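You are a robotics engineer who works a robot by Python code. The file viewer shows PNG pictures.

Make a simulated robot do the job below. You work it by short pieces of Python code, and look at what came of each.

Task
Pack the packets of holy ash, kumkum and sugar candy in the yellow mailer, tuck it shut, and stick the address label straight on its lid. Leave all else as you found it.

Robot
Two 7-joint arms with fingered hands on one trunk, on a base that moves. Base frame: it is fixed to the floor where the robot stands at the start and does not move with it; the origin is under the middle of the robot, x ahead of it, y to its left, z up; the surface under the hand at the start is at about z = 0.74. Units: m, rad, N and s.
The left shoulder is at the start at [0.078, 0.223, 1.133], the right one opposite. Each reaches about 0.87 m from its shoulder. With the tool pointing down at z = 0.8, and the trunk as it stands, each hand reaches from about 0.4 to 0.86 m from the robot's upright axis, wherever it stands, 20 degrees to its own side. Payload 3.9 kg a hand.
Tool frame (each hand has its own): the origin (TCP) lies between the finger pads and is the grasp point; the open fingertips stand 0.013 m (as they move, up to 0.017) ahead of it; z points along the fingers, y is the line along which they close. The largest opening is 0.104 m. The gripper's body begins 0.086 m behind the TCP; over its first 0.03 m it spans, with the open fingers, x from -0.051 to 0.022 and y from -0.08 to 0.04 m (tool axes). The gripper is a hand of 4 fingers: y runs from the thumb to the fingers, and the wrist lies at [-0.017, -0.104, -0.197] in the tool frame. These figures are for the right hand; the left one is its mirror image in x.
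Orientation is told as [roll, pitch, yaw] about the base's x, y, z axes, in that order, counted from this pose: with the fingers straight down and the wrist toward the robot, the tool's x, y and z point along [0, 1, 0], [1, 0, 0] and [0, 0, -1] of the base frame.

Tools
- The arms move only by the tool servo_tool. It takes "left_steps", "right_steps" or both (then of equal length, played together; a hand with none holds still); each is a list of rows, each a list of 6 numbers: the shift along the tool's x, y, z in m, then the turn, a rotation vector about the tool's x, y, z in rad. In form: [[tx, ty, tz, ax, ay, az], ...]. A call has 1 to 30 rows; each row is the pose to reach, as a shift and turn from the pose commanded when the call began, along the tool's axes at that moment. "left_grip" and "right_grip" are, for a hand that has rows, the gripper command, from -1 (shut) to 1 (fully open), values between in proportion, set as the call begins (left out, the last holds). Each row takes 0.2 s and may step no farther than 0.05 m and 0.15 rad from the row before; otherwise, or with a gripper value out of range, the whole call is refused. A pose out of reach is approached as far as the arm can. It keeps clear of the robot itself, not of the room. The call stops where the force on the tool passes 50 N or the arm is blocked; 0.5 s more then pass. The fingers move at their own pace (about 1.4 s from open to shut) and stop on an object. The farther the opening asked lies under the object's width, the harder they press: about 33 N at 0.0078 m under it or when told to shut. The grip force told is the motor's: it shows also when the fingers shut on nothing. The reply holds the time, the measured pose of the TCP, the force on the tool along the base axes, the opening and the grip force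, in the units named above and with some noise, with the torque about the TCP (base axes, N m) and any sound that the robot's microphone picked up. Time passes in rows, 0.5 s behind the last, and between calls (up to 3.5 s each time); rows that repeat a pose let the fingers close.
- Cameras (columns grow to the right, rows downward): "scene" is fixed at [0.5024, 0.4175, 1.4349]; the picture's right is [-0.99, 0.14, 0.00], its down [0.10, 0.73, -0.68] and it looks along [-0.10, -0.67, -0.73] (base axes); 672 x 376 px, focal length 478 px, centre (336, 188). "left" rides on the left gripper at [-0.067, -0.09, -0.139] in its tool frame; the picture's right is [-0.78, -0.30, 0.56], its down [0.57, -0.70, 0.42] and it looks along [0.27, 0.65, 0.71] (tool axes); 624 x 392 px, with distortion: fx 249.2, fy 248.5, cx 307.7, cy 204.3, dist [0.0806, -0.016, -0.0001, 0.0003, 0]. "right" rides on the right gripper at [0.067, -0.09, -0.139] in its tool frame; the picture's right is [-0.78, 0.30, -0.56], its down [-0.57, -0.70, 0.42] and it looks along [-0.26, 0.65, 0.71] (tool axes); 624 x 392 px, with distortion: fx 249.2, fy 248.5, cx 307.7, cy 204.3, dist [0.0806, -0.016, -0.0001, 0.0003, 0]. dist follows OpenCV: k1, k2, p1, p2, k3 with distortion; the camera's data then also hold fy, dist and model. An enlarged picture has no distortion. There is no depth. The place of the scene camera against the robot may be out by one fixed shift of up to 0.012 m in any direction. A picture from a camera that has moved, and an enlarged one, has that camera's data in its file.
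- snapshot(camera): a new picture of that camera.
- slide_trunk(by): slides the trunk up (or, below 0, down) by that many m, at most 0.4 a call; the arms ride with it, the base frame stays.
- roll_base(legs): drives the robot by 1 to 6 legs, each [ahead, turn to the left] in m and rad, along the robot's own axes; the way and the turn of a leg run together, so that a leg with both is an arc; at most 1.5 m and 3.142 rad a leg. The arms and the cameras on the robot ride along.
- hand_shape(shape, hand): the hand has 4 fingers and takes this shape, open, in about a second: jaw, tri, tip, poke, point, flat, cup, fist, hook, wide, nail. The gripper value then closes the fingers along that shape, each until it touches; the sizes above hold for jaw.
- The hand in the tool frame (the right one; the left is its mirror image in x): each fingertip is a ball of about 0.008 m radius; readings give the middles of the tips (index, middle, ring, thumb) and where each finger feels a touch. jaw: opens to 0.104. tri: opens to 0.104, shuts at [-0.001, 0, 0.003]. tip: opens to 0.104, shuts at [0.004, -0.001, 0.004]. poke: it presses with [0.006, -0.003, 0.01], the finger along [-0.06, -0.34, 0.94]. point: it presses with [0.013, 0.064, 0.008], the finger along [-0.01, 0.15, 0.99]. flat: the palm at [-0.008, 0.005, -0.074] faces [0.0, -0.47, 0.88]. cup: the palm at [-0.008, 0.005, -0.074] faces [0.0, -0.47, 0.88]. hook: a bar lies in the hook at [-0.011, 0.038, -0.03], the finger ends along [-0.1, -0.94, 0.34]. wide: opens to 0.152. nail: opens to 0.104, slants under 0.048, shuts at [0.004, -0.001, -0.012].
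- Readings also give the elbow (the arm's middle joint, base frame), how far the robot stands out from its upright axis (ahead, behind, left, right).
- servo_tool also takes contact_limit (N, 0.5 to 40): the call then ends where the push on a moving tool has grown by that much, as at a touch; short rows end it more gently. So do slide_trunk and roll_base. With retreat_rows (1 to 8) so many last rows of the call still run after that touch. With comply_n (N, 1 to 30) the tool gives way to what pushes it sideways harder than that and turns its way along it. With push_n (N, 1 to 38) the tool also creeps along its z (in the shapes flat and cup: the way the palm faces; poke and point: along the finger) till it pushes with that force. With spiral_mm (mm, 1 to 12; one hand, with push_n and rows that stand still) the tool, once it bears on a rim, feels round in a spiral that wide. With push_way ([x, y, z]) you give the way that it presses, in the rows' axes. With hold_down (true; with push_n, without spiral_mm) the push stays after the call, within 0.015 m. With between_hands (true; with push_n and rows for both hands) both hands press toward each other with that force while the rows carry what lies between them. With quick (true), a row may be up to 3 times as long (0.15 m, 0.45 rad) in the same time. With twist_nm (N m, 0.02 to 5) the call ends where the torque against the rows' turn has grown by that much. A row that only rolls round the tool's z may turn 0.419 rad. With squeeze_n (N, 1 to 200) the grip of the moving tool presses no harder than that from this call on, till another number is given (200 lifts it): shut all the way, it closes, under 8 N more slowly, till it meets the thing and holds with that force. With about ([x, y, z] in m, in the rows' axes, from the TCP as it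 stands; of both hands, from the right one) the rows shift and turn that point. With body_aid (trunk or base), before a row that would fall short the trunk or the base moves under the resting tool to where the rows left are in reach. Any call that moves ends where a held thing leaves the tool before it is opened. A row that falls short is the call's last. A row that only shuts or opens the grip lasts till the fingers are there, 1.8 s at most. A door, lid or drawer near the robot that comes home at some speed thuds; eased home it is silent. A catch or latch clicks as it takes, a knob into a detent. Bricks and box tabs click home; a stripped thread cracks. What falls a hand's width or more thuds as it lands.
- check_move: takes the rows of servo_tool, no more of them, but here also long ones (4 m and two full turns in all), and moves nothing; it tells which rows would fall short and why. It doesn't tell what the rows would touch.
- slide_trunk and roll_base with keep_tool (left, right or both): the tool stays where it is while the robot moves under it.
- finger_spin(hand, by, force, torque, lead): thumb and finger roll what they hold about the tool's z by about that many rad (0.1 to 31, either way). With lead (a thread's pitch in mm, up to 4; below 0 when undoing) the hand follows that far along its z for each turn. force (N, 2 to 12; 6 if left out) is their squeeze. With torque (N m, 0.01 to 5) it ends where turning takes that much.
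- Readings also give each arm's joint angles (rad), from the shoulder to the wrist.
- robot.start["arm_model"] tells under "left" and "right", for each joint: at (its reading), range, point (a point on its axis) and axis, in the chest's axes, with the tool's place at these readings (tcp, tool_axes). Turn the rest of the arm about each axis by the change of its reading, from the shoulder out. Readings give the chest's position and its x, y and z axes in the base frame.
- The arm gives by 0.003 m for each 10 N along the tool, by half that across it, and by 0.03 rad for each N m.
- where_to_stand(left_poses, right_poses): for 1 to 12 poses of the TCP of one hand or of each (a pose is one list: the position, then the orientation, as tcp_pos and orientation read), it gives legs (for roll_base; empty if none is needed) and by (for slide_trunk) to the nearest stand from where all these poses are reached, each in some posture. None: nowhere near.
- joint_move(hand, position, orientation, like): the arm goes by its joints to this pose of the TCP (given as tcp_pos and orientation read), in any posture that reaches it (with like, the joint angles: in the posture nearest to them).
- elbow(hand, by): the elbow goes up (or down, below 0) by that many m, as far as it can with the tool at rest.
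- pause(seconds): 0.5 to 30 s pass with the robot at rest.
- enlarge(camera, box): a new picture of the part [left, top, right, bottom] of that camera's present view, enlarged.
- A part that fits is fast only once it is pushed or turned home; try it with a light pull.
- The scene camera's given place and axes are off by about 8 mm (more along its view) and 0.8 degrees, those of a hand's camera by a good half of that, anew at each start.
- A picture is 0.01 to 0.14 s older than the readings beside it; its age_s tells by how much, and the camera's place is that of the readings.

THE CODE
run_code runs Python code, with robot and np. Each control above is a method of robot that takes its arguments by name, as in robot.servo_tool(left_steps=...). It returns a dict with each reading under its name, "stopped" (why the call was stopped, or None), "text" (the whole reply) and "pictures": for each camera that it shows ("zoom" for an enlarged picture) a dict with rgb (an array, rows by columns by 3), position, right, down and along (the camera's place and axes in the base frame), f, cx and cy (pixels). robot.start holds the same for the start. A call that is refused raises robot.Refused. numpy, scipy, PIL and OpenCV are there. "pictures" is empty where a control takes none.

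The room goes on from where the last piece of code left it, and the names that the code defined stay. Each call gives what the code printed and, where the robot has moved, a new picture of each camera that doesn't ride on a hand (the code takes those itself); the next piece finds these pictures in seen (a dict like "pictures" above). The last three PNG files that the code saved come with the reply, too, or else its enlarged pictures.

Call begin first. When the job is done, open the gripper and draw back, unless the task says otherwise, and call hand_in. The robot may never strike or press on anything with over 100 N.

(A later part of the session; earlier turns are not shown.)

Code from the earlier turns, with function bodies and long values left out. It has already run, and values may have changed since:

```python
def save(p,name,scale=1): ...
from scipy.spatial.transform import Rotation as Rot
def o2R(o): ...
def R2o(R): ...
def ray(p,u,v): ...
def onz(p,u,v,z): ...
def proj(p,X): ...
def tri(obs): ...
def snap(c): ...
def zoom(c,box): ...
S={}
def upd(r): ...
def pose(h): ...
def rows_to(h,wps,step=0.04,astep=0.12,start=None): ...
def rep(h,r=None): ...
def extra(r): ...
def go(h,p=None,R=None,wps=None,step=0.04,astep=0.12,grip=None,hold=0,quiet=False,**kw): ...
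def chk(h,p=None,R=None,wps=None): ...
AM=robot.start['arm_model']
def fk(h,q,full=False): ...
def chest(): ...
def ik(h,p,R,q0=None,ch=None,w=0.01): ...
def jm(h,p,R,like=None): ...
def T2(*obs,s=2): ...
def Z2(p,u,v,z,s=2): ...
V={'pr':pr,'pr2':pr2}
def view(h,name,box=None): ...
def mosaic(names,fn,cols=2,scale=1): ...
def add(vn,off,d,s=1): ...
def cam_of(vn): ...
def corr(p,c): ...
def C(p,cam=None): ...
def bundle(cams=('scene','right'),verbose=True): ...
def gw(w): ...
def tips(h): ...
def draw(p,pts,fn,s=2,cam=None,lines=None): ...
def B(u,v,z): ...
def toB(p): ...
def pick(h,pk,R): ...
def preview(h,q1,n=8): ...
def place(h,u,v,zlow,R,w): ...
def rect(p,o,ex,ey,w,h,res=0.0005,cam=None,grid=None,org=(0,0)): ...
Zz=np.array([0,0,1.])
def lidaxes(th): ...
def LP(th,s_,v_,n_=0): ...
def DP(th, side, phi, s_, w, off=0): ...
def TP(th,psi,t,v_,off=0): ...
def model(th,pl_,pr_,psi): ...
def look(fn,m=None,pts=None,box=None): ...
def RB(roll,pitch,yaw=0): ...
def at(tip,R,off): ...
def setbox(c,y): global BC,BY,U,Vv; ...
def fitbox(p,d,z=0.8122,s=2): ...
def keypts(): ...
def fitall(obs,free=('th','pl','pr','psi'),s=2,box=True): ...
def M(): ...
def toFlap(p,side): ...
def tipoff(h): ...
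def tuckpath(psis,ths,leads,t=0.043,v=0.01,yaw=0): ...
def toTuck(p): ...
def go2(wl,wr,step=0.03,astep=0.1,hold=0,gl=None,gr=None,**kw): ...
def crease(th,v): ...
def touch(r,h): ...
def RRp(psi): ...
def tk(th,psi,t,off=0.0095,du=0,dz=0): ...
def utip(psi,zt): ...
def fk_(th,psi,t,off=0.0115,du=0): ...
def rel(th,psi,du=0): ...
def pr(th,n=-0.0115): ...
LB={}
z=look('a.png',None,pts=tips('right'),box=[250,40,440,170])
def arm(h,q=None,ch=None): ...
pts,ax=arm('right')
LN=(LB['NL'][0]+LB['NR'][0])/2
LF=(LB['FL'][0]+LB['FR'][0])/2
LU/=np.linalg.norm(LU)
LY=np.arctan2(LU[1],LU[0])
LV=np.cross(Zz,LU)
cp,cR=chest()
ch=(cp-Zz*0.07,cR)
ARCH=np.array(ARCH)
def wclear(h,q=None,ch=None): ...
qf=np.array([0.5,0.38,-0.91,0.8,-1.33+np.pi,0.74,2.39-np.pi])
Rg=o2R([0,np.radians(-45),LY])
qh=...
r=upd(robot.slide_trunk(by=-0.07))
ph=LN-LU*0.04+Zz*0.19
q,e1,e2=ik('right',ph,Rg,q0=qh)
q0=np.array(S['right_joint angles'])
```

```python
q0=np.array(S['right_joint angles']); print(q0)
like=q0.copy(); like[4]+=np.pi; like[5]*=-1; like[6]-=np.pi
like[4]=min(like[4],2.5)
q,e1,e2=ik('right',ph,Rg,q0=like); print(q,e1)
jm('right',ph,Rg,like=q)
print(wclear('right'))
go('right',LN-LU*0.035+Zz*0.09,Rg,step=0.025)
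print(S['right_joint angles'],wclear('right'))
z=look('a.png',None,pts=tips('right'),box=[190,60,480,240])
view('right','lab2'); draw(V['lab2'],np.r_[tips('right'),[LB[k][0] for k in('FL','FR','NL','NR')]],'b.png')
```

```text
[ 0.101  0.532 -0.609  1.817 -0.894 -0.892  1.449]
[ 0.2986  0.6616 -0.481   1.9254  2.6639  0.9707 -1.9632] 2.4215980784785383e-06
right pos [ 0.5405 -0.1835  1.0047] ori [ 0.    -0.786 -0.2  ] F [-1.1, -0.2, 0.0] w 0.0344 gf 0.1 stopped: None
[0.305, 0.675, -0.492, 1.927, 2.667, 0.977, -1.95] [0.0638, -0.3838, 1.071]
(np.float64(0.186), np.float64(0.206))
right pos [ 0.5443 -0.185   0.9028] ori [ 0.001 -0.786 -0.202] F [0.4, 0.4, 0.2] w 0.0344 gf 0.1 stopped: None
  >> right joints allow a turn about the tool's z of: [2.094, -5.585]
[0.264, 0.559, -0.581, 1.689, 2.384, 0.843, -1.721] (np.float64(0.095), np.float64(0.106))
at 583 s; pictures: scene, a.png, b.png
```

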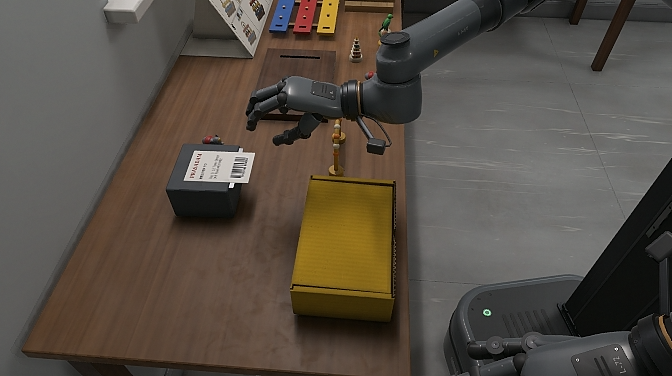

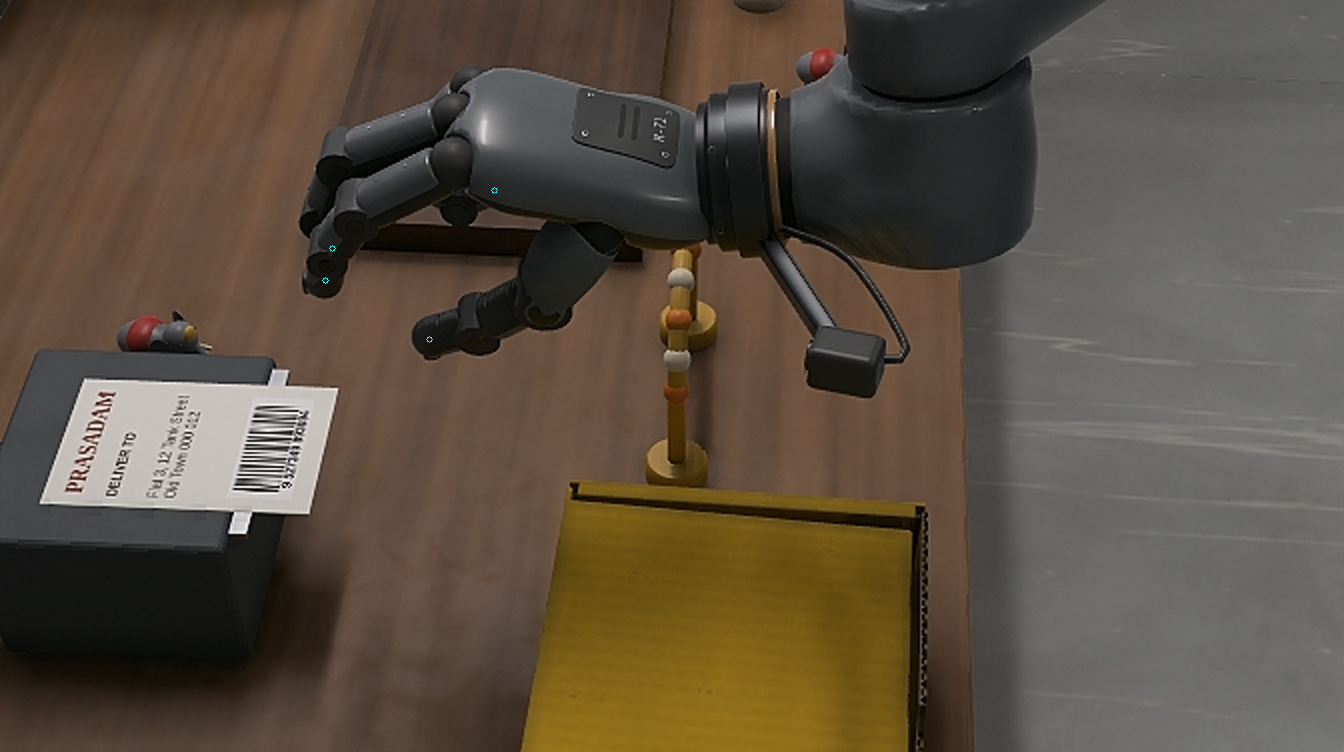

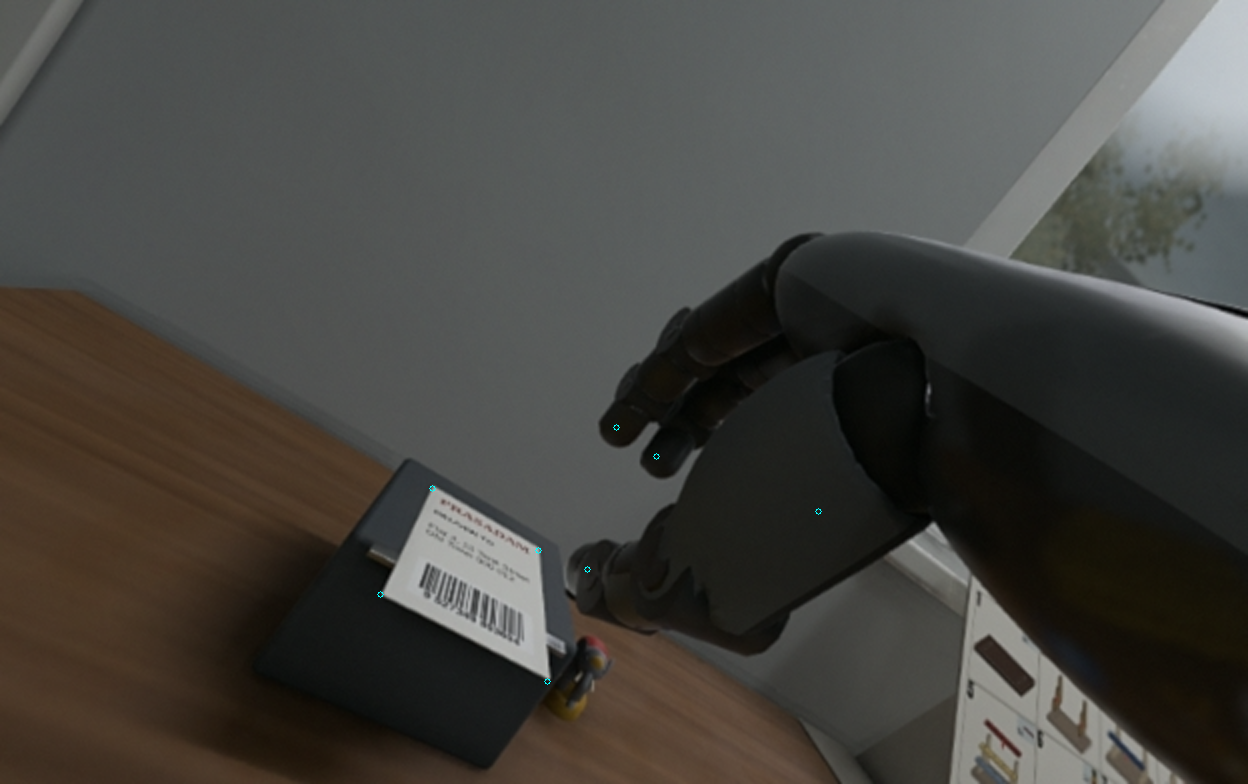

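```python
def LL(x,z,y=0): return LN+LU*x+LV*y+Zz*z
go('right',wps=[(LL(-0.01,0.04),Rg),(LL(-0.003,0.009),Rg)],step=0.01,hold=1,contact_limit=3)
print(wclear('right'),(tips('right')-LN)@np.array([LU,LV,Zz]).T)
go('right',LL(0.025,0.008),Rg,step=0.004,hold=2,contact_limit=2)
print(wclear('right'),(tips('right')-LN)@np.array([LU,LV,Zz]).T)
z=look('a.png',None,pts=tips('right'),box=[180,100,400,230])
view('right','lab2',box=[180,170,380,320]); draw(V['lab2z'],np.r_[tips('right'),[LB[k][0] for k in('FL','FR','NL','NR')]],'b.png')
```

```text
right pos [ 0.5751 -0.1924  0.8239] ori [-0.001 -0.786 -0.201] F [-0.4, -0.5, 0.8] w 0.0344 gf 0.0 stopped: None
  >> right joints allow a turn about the tool's z of: [3.665, -5.585]
(np.float64(0.032), np.float64(0.029)) [[ 0.0166  0.0072  0.0245]
 [ 0.0172 -0.012   0.0245]
 [-0.0464 -0.0299  0.0423]
 [-0.0199 -0.001  -0.0118]]
right pos [ 0.6025 -0.197   0.8235] ori [-0.001 -0.786 -0.201] F [0.2, 0.2, -0.1] w 0.0344 gf 0.0 stopped: None
  >> left_mean force: [0.15, 0.54, 0.01] | right_mean force: [-0.1, 0.02, -0.27] | right joints allow a turn about the tool's z of: [4.189, -5.411]
(np.float64(0.035), np.float64(0.029)) [[ 0.0444  0.0082  0.0241]
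 [ 0.0449 -0.011   0.0241]
 [-0.0186 -0.029   0.0419]
 [ 0.0079  0.     -0.0122]]
at 590 s; pictures: scene, a.png, b.png
```

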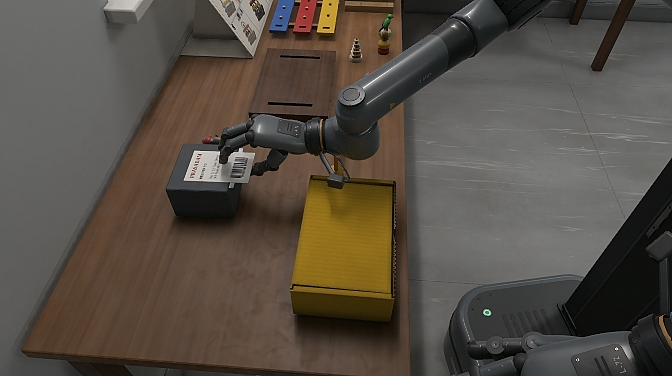

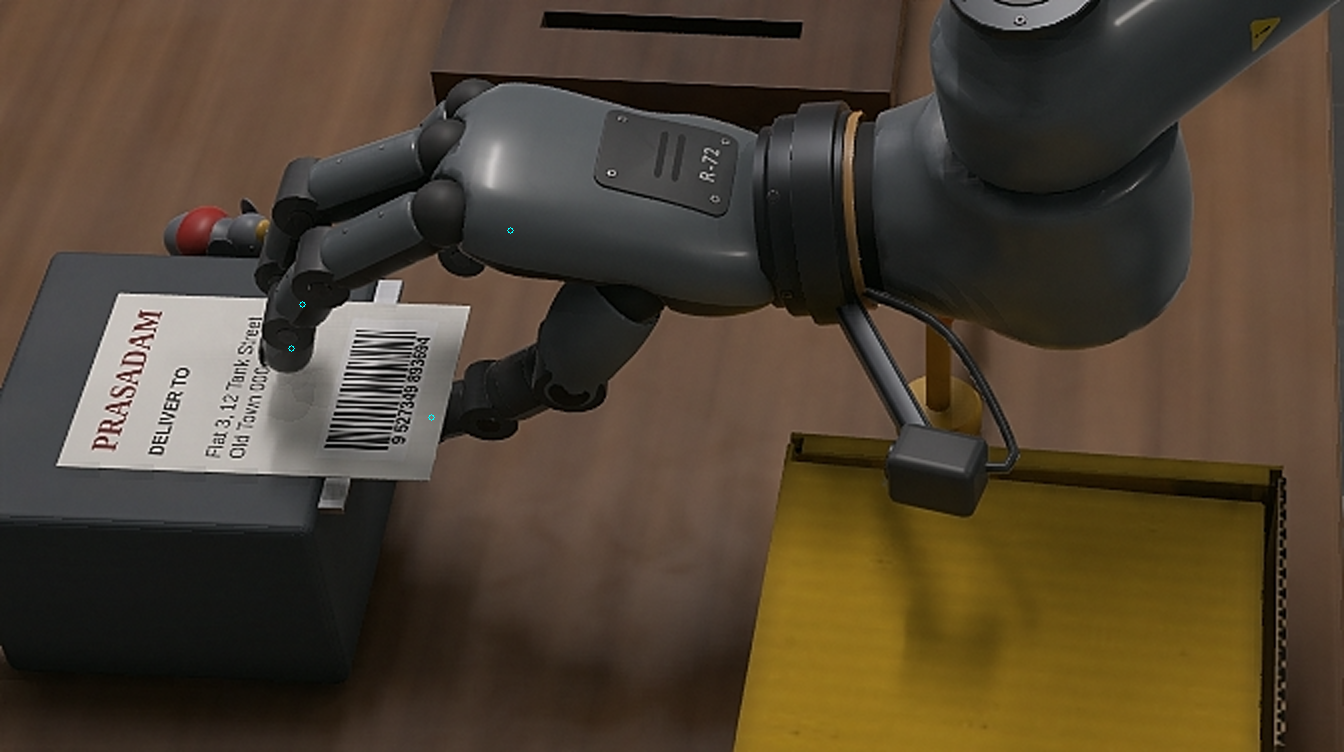

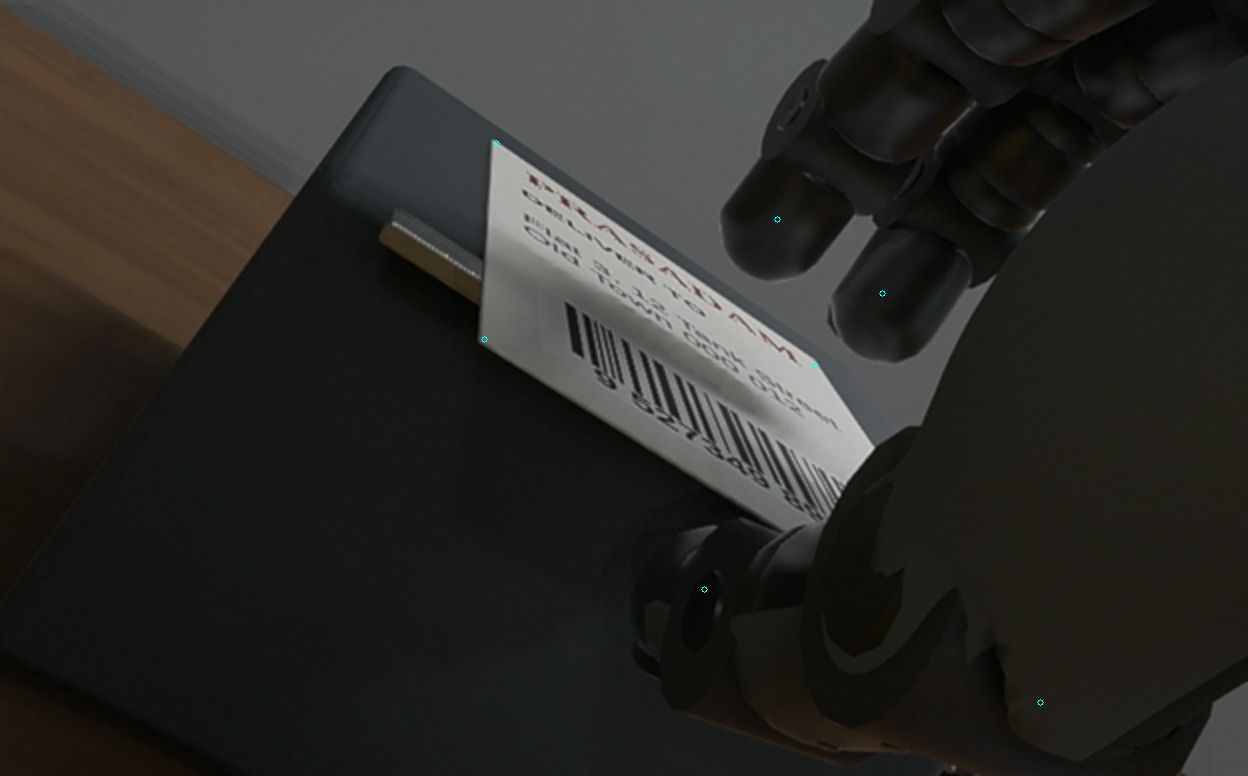

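```python
go('right',LL(0.0245,0.008),Rg,grip=gw(0.021),hold=3,squeeze_n=10)
go('right',LL(0.0245,0.014),Rg,step=0.0015,hold=2)
print((tips('right')-LN)@np.array([LU,LV,Zz]).T)
z=look('a.png',None,pts=[LB[k][0] for k in('FL','FR','NL','NR')],box=[175,115,315,200])
view('right','lab2',box=[180,170,380,320]); draw(V['lab2z'],np.r_[tips('right'),[LB[k][0] for k in('FL','FR','NL','NR')]],'b.png')
```

```text
right pos [ 0.6037 -0.1979  0.8216] ori [-0.001 -0.786 -0.201] F [0.3, 0.2, 0.2] w 0.0207 gf 0.0 stopped: None
  >> left_mean force: [0.24, -0.1, -0.1] | right_mean force: [0.02, -0.25, -0.2] | right joints allow a turn about the tool's z of: [4.189, -5.411]
right pos [ 0.6027 -0.198   0.8289] ori [-0.001 -0.786 -0.201] F [0.2, 0.1, 0.6] w 0.0196 gf 0.1 stopped: None
  >> left_mean force: [0.07, 0.05, 0.05] | right_mean force: [0.45, -0.22, -0.14] | right joints allow a turn about the tool's z of: [4.189, -5.411]
[[ 0.0398  0.0068  0.0249]
 [ 0.0396 -0.0122  0.0241]
 [-0.0183 -0.0306  0.0476]
 [ 0.0137 -0.0007 -0.0007]]
at 593 s; pictures: scene, a.png, b.png
```

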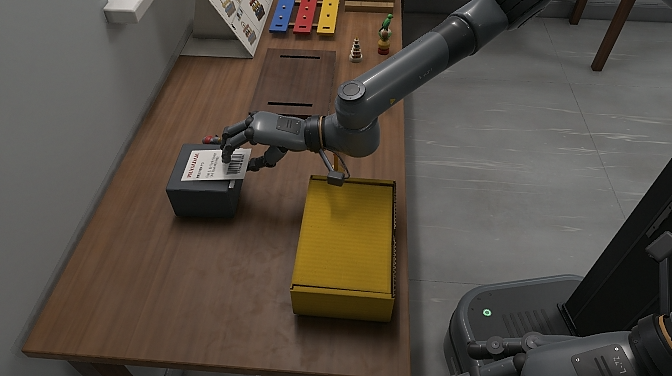

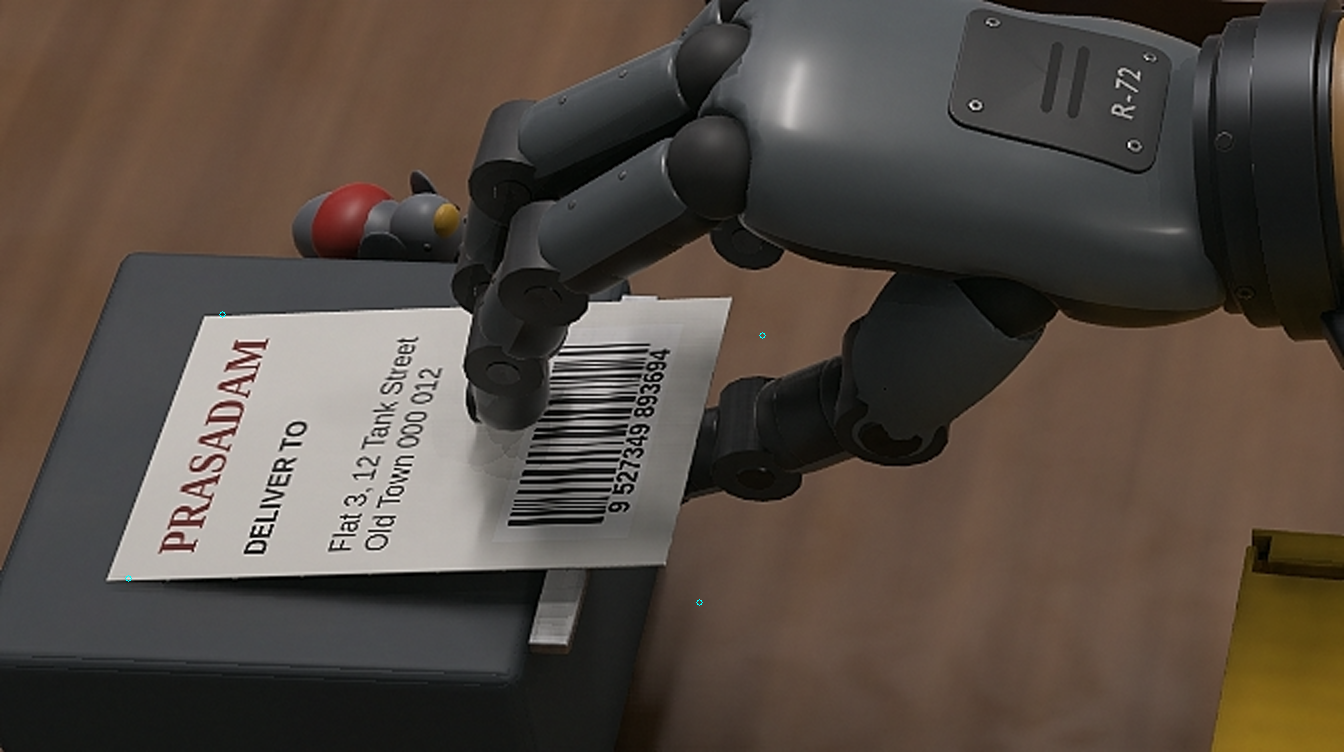

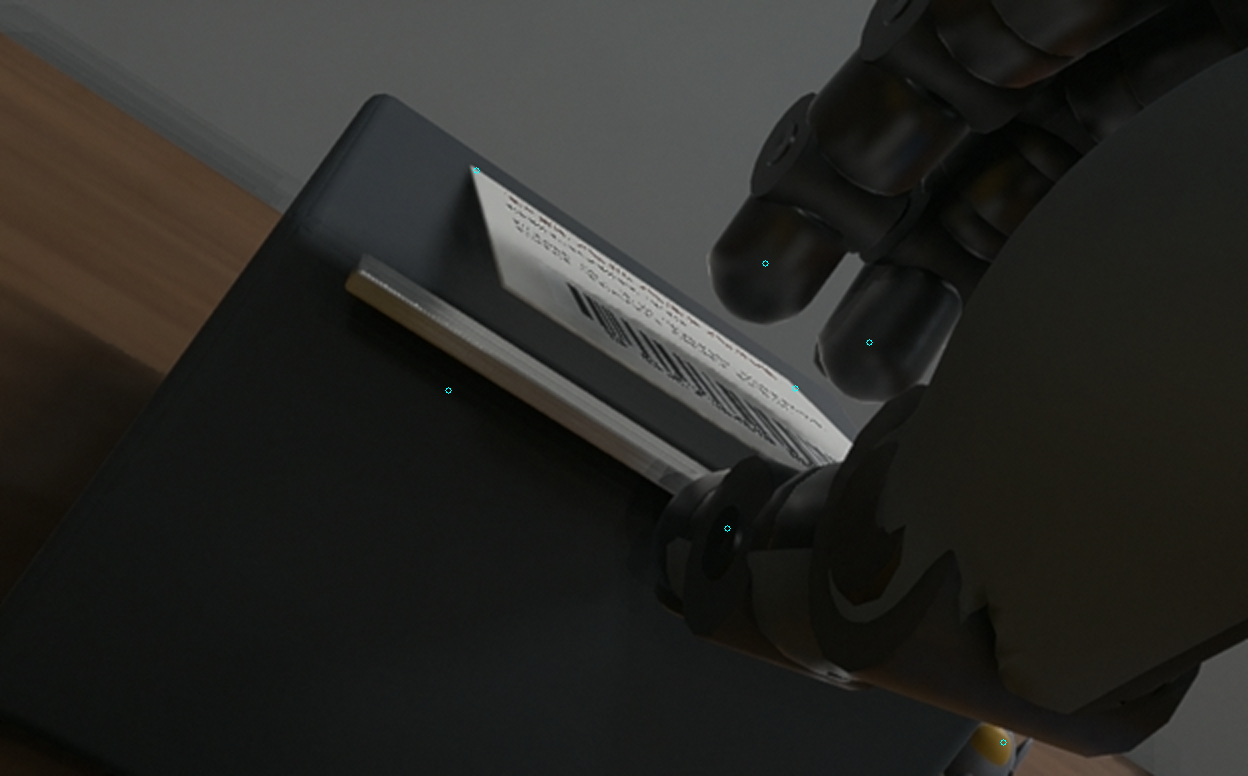

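```python
def LT(h='right'): return (tips(h)-LN)@np.array([LU,LV,Zz]).T
R53=o2R([0,np.radians(-53),LY])
TH=np.array(S['right_fingertips'])[3]; print(TH)
w=at(LL(0.014,0.024),R53,TH)
q,_,_=ik('right',*w); print(wclear('right',q))
go('right',wps=[w],step=0.003,astep=0.02,hold=2)
print(LT(),wclear('right'))
z=look('a.png',None,pts=[LB[k][0] for k in('FL','FR','NL','NR')],box=[175,105,335,200])
view('right','lab2',box=[180,170,380,320]); draw(V['lab2z'],np.r_[tips('right')],'b.png')
```

```text
[ 0.     -0.0184  0.0032]
(np.float64(0.041), np.float64(0.035))
right pos [ 0.6001 -0.1984  0.8542] ori [ 0.005 -0.919 -0.204] F [0.3, -0.5, 0.3] w 0.0196 gf 0.0 stopped: None
  >> left_mean force: [-0.15, 0.08, 0.14] | right_mean force: [-0.11, -0.01, 0.05] | right joints allow a turn about the tool's z of: [3.491, -5.585]
[[ 0.0358  0.0058  0.0521]
 [ 0.0358 -0.0132  0.0513]
 [-0.0247 -0.0317  0.0668]
 [ 0.0133 -0.0016  0.0233]] (np.float64(0.041), np.float64(0.036))
at 596 s; pictures: scene, a.png, b.png
```

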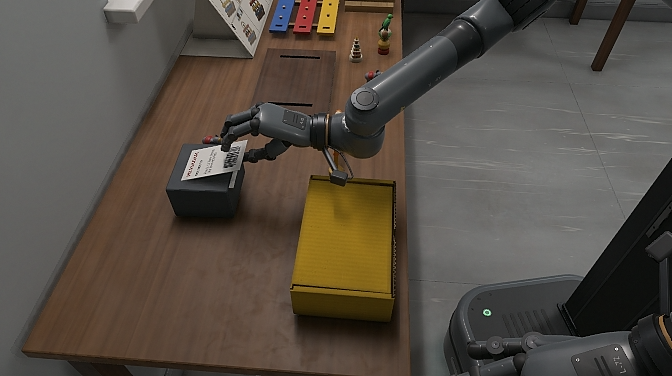

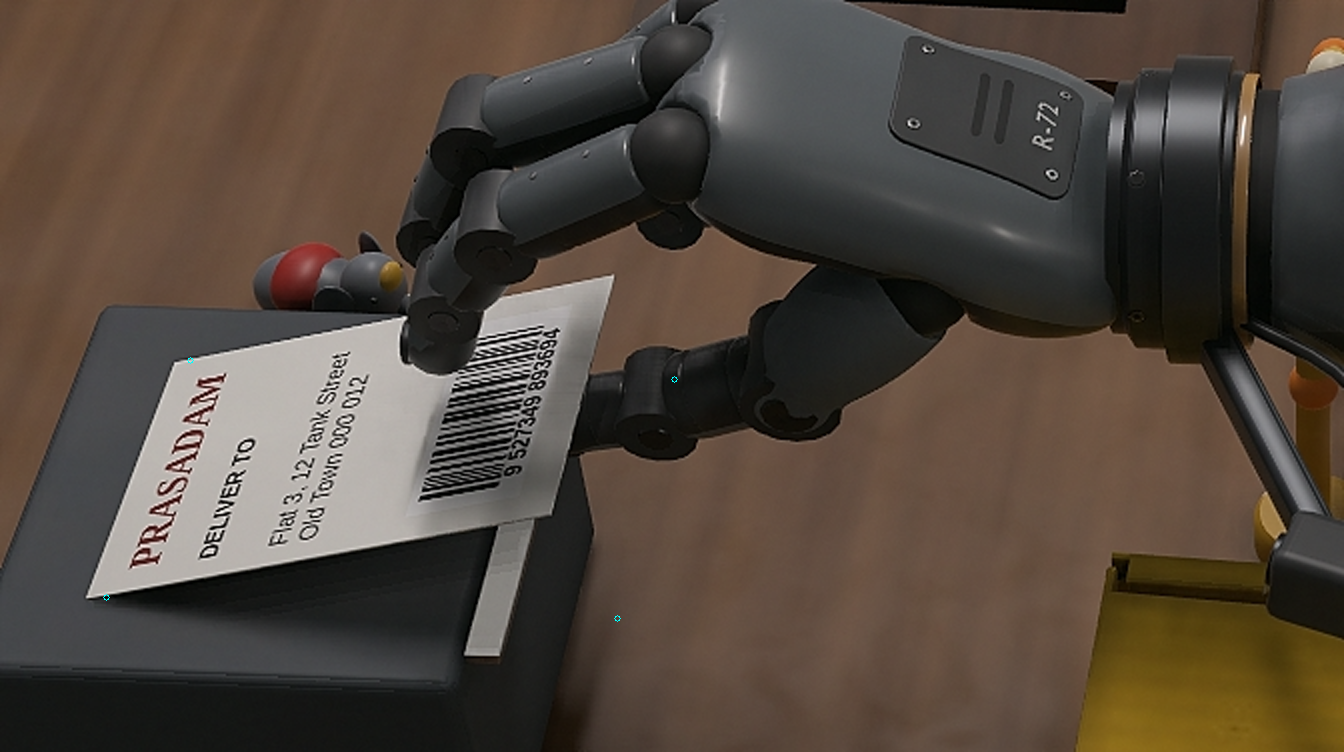

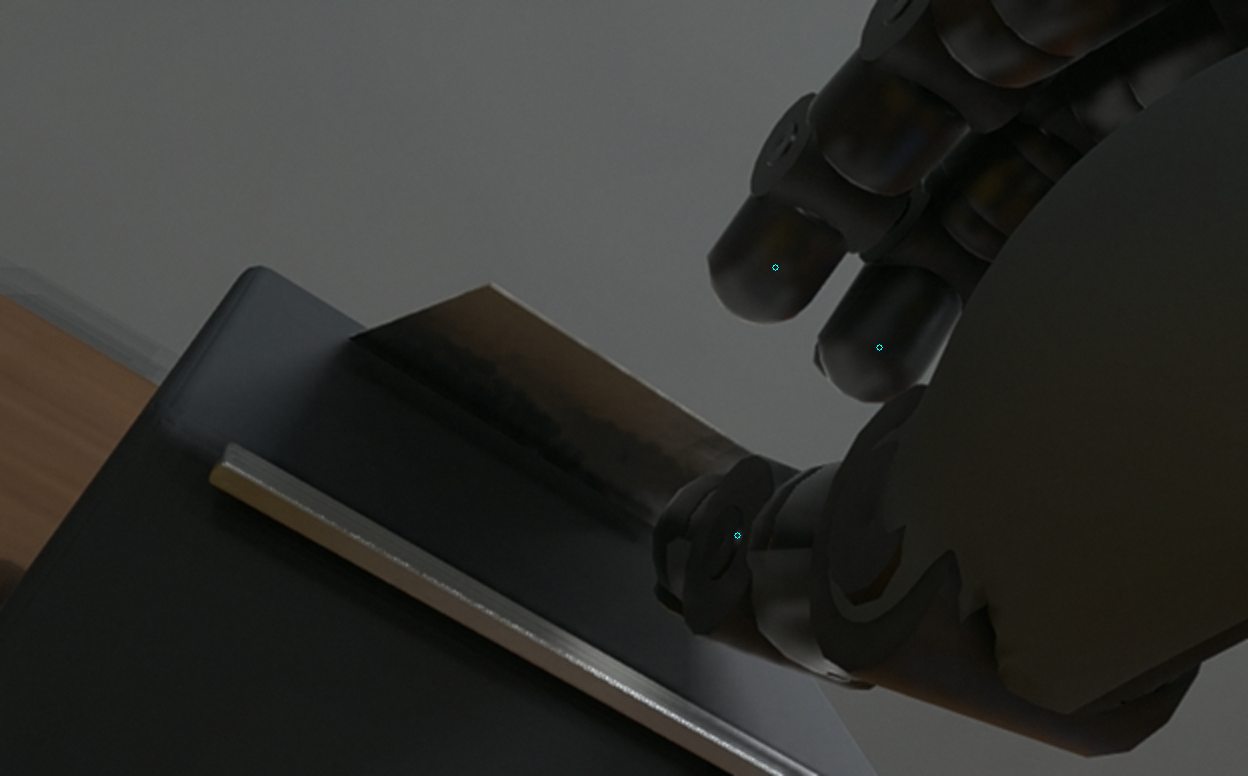

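```python
p,R=pose('right')
go('right',p,R,grip=gw(0.010),hold=2,squeeze_n=10)
go('right',p,R,grip=-1,hold=5,squeeze_n=10)
print(S['right_fingertips'],LT())
z=look('a.png',None,pts=[LB[k][0] for k in('FL','FR','NL','NR')],box=[175,105,335,200])
view('right','lab2',box=[180,170,380,320]); draw(V['lab2z'],np.r_[tips('right')],'b.png')
print(S['right_fingertips'])
```

```text
right pos [ 0.6001 -0.1983  0.8542] ori [ 0.005 -0.918 -0.204] F [-0.3, 0.0, -0.7] w 0.0096 gf 0.1 stopped: None
  >> left_mean force: [-0.12, -0.07, 0.18] | right_mean force: [-0.12, 0.08, 0.23] | right joints allow a turn about the tool's z of: [3.491, -5.585]
right pos [ 0.6001 -0.1983  0.8544] ori [ 0.004 -0.92  -0.205] F [0.4, 0.1, -0.1] w 0.0 gf 10.0 stopped: None
  >> left_mean force: [0.14, -0.01, 0.11] | right_mean force: [-0.02, -0.01, 0.18] | right_touch: [[0.0082, 0.0003, 0.0047], [-0.0108, -0.0002, 0.0059], -, [-0.0006, -0.001, 0.0017]] | right joints allow a turn about the tool's z of: [3.665, -5.585]
[[0.0069, 0.0077, 0.0039], [-0.0114, 0.0052, 0.004], [-0.0303, -0.0066, -0.0617], [0.0, -0.0061, 0.0039]] [[ 0.0297  0.0053  0.0438]
 [ 0.0283 -0.0129  0.0417]
 [-0.0312 -0.0319  0.0721]
 [ 0.0213 -0.0015  0.0328]]
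[[0.0069, 0.0077, 0.0039], [-0.0114, 0.0052, 0.004], [-0.0292, -0.0059, -0.0627], [0.0, -0.0061, 0.0039]]
at 600 s; pictures: scene, a.png, b.png
```

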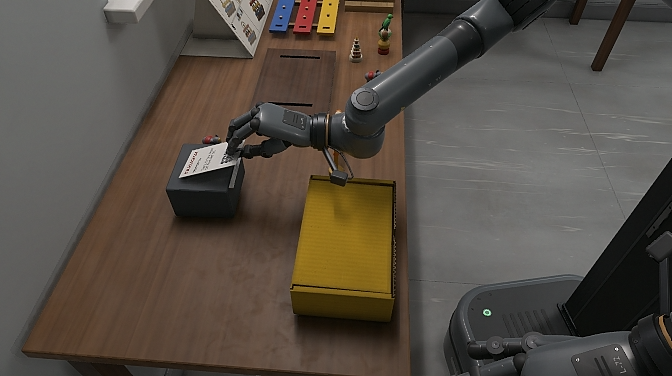

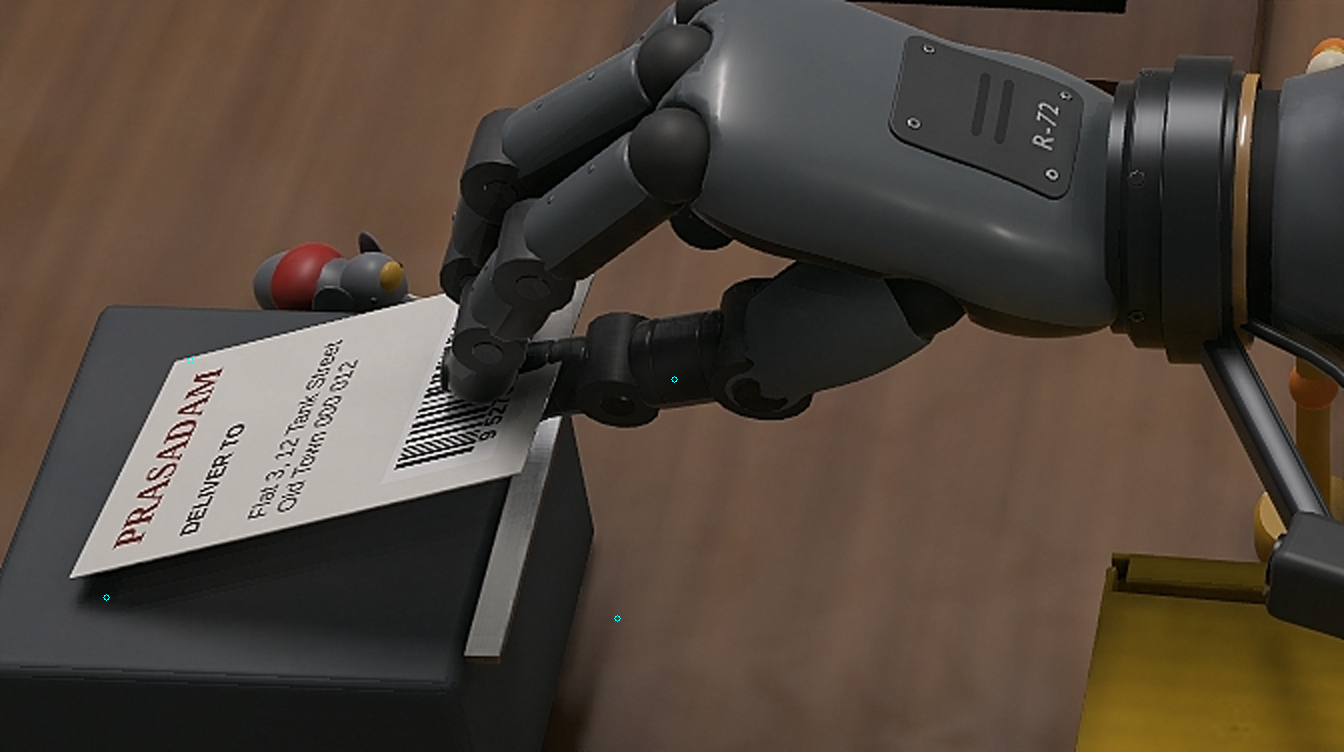

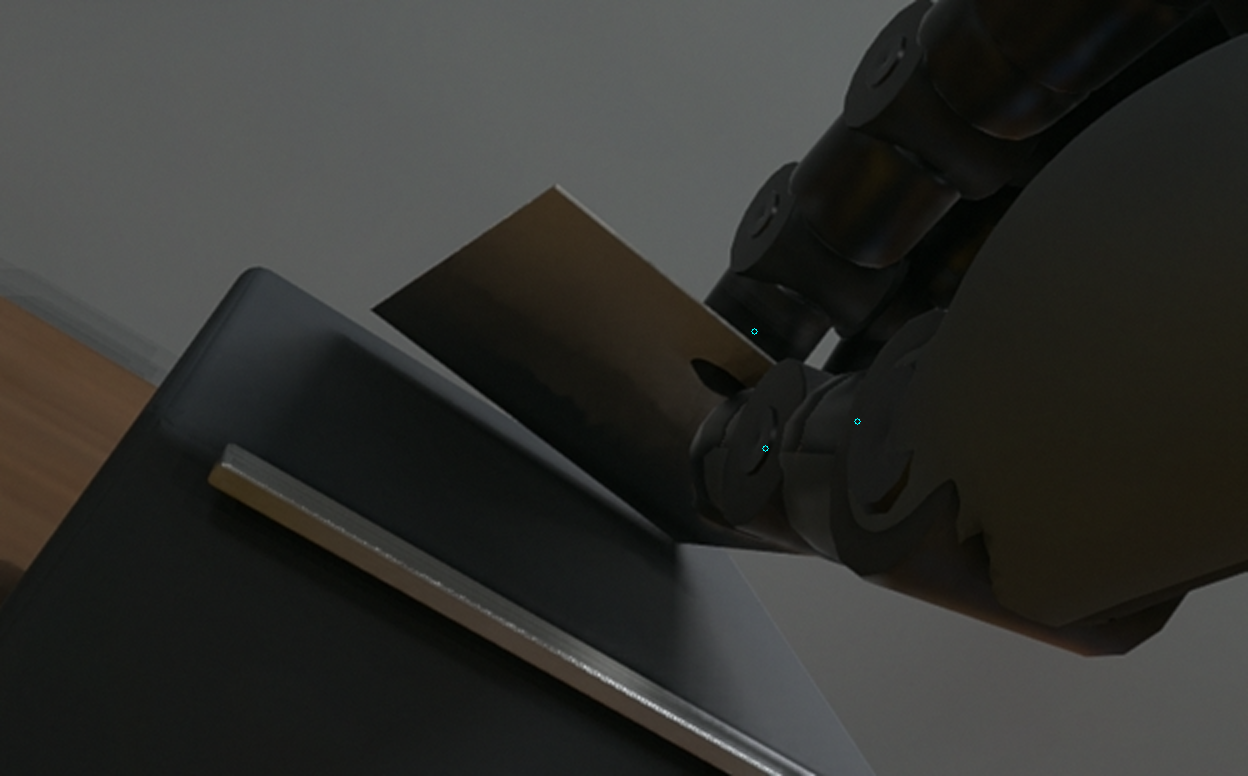

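```python
p,R=pose('right')
R62=o2R([0,np.radians(-62),LY])
go('right',wps=[(p+Zz*0.03,R),(p+Zz*0.055,R62)],step=0.004,astep=0.03,hold=2)
print(S['right_fingertips'],wclear('right'))
z=look('a.png',None,pts=tips('right'),box=[165,85,325,200])
view('right','lab3',box=[180,130,400,300]); draw(V['lab3z'],np.r_[tips('right')],'b.png')
print(S['right_fingertips'])
```

```text
right pos [ 0.6022 -0.1979  0.9102] ori [ 0.009 -1.087 -0.206] F [-0.4, -0.3, 0.7] w 0.0 gf 10.1 stopped: None
  >> left_mean force: [-0.27, -0.01, -0.08] | right_mean force: [0.38, -0.3, 0.19] | right_touch: [[0.0084, 0.0022, 0.0032], [-0.0102, -0.001, 0.0042], -, [-0.0014, 0.0003, 0.0031]] | right joints allow a turn about the tool's z of: [3.142, -2.443]
[[0.0072, 0.007, 0.0033], [-0.0114, 0.0052, 0.004], [-0.0296, -0.0047, -0.0644], [0.0003, -0.0063, 0.0036]] (np.float64(0.059), np.float64(0.053))
[[0.0072, 0.007, 0.0033], [-0.0114, 0.0052, 0.004], [-0.0296, -0.0047, -0.0644], [0.0003, -0.0063, 0.0036]]
at 604 s; pictures: scene, a.png, b.png
```

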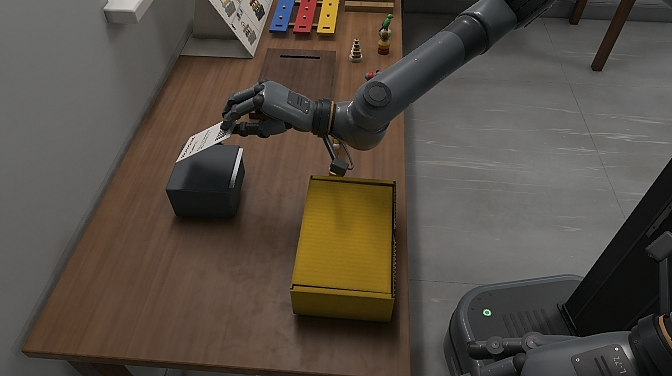

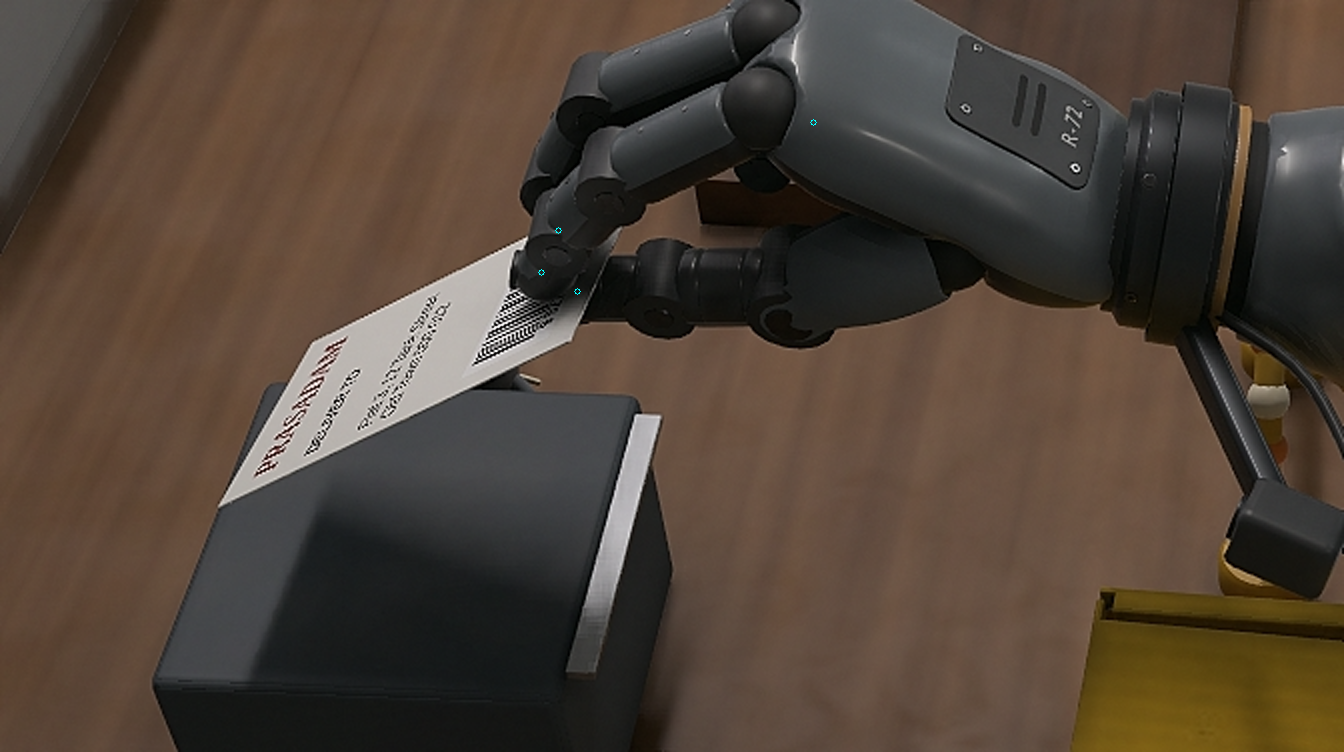

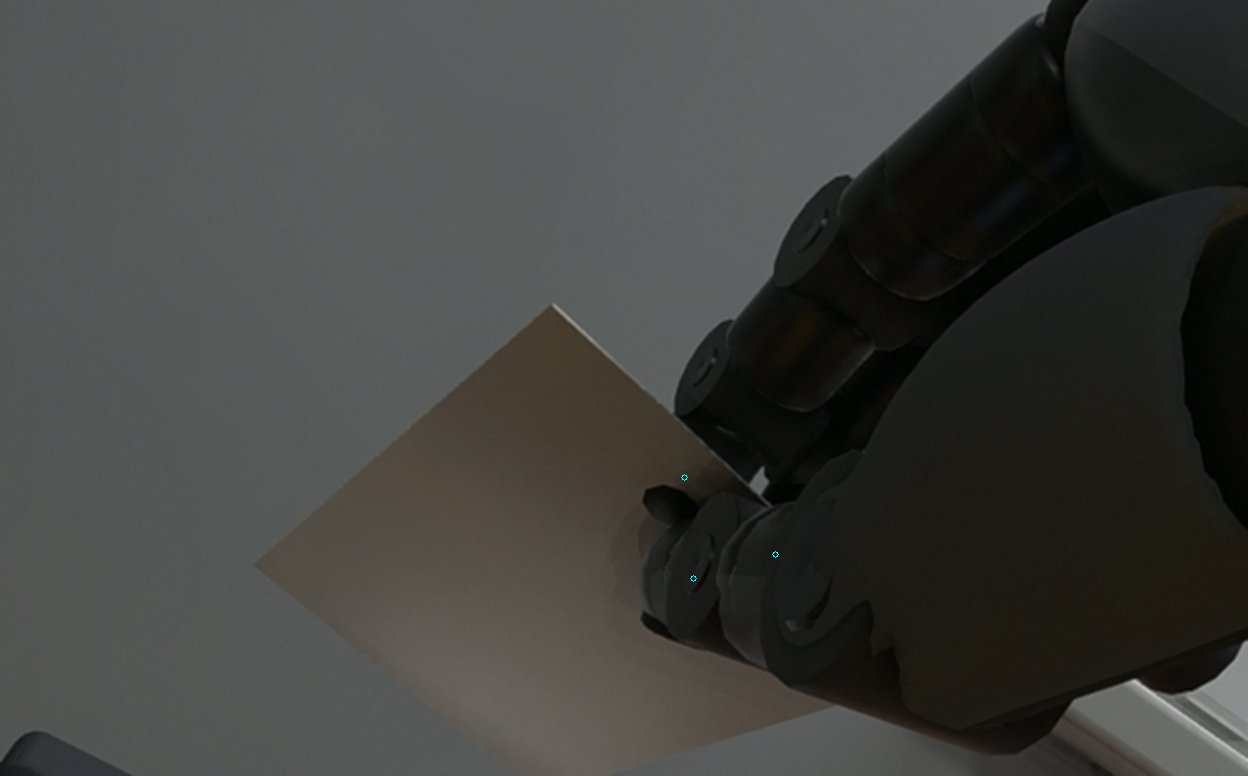

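```python
R76=RB(0,np.radians(-76),0)
p,R=pose('right')
wps=[(p+Zz*0.012,R),(B(-0.047,0,0.92),RB(0,np.radians(-62),0)),(B(-0.047,0,0.885),R76)]
chk('right',wps=wps+[(B(-0.047,0,0.843),R76),(B(-0.10,0,0.843),R76)])
go('right',wps=wps,step=0.014,astep=0.04,hold=1)
print(S['right_fingertips'],wclear('right'),S['right_joint angles'])
zs=look('a.png',None,box=[275,165,435,305])
view('right','lab4',box=[150,130,400,330]); draw(V['lab4z'],np.r_[tips('right')],'b.png')
view('left','l4'); save(V['l4'],'c.png',2)
```

```text
every row is in reach
right fingertips at the last pose, as now bent (base frame): [[0.338, 0.0, 0.849], [0.334, -0.017, 0.846], [0.263, -0.019, 0.853], [0.333, -0.006, 0.836]]
right pos [ 0.3839 -0.0172  0.8855] ori [-0.018 -1.325 -0.224] F [-1.2, 0.4, 0.2] w 0.0 gf 10.2 stopped: None
  >> right_touch: [[0.0078, 0.0015, 0.0029], [-0.0095, -0.0008, 0.0026], -, [-0.0013, 0.0008, 0.0025]] | right joints allow a turn about the tool's z of: [0.698, -1.92]
[[0.0072, 0.007, 0.0033], [-0.0113, 0.0041, 0.0033], [-0.0296, -0.0047, -0.0644], [0.0003, -0.0063, 0.0036]] (np.float64(0.245), np.float64(0.084)) [0.106, 0.155, -1.087, 1.41, 1.283, 1.443, -1.243]
at 611 s; pictures: scene, a.png, b.png, c.png
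```

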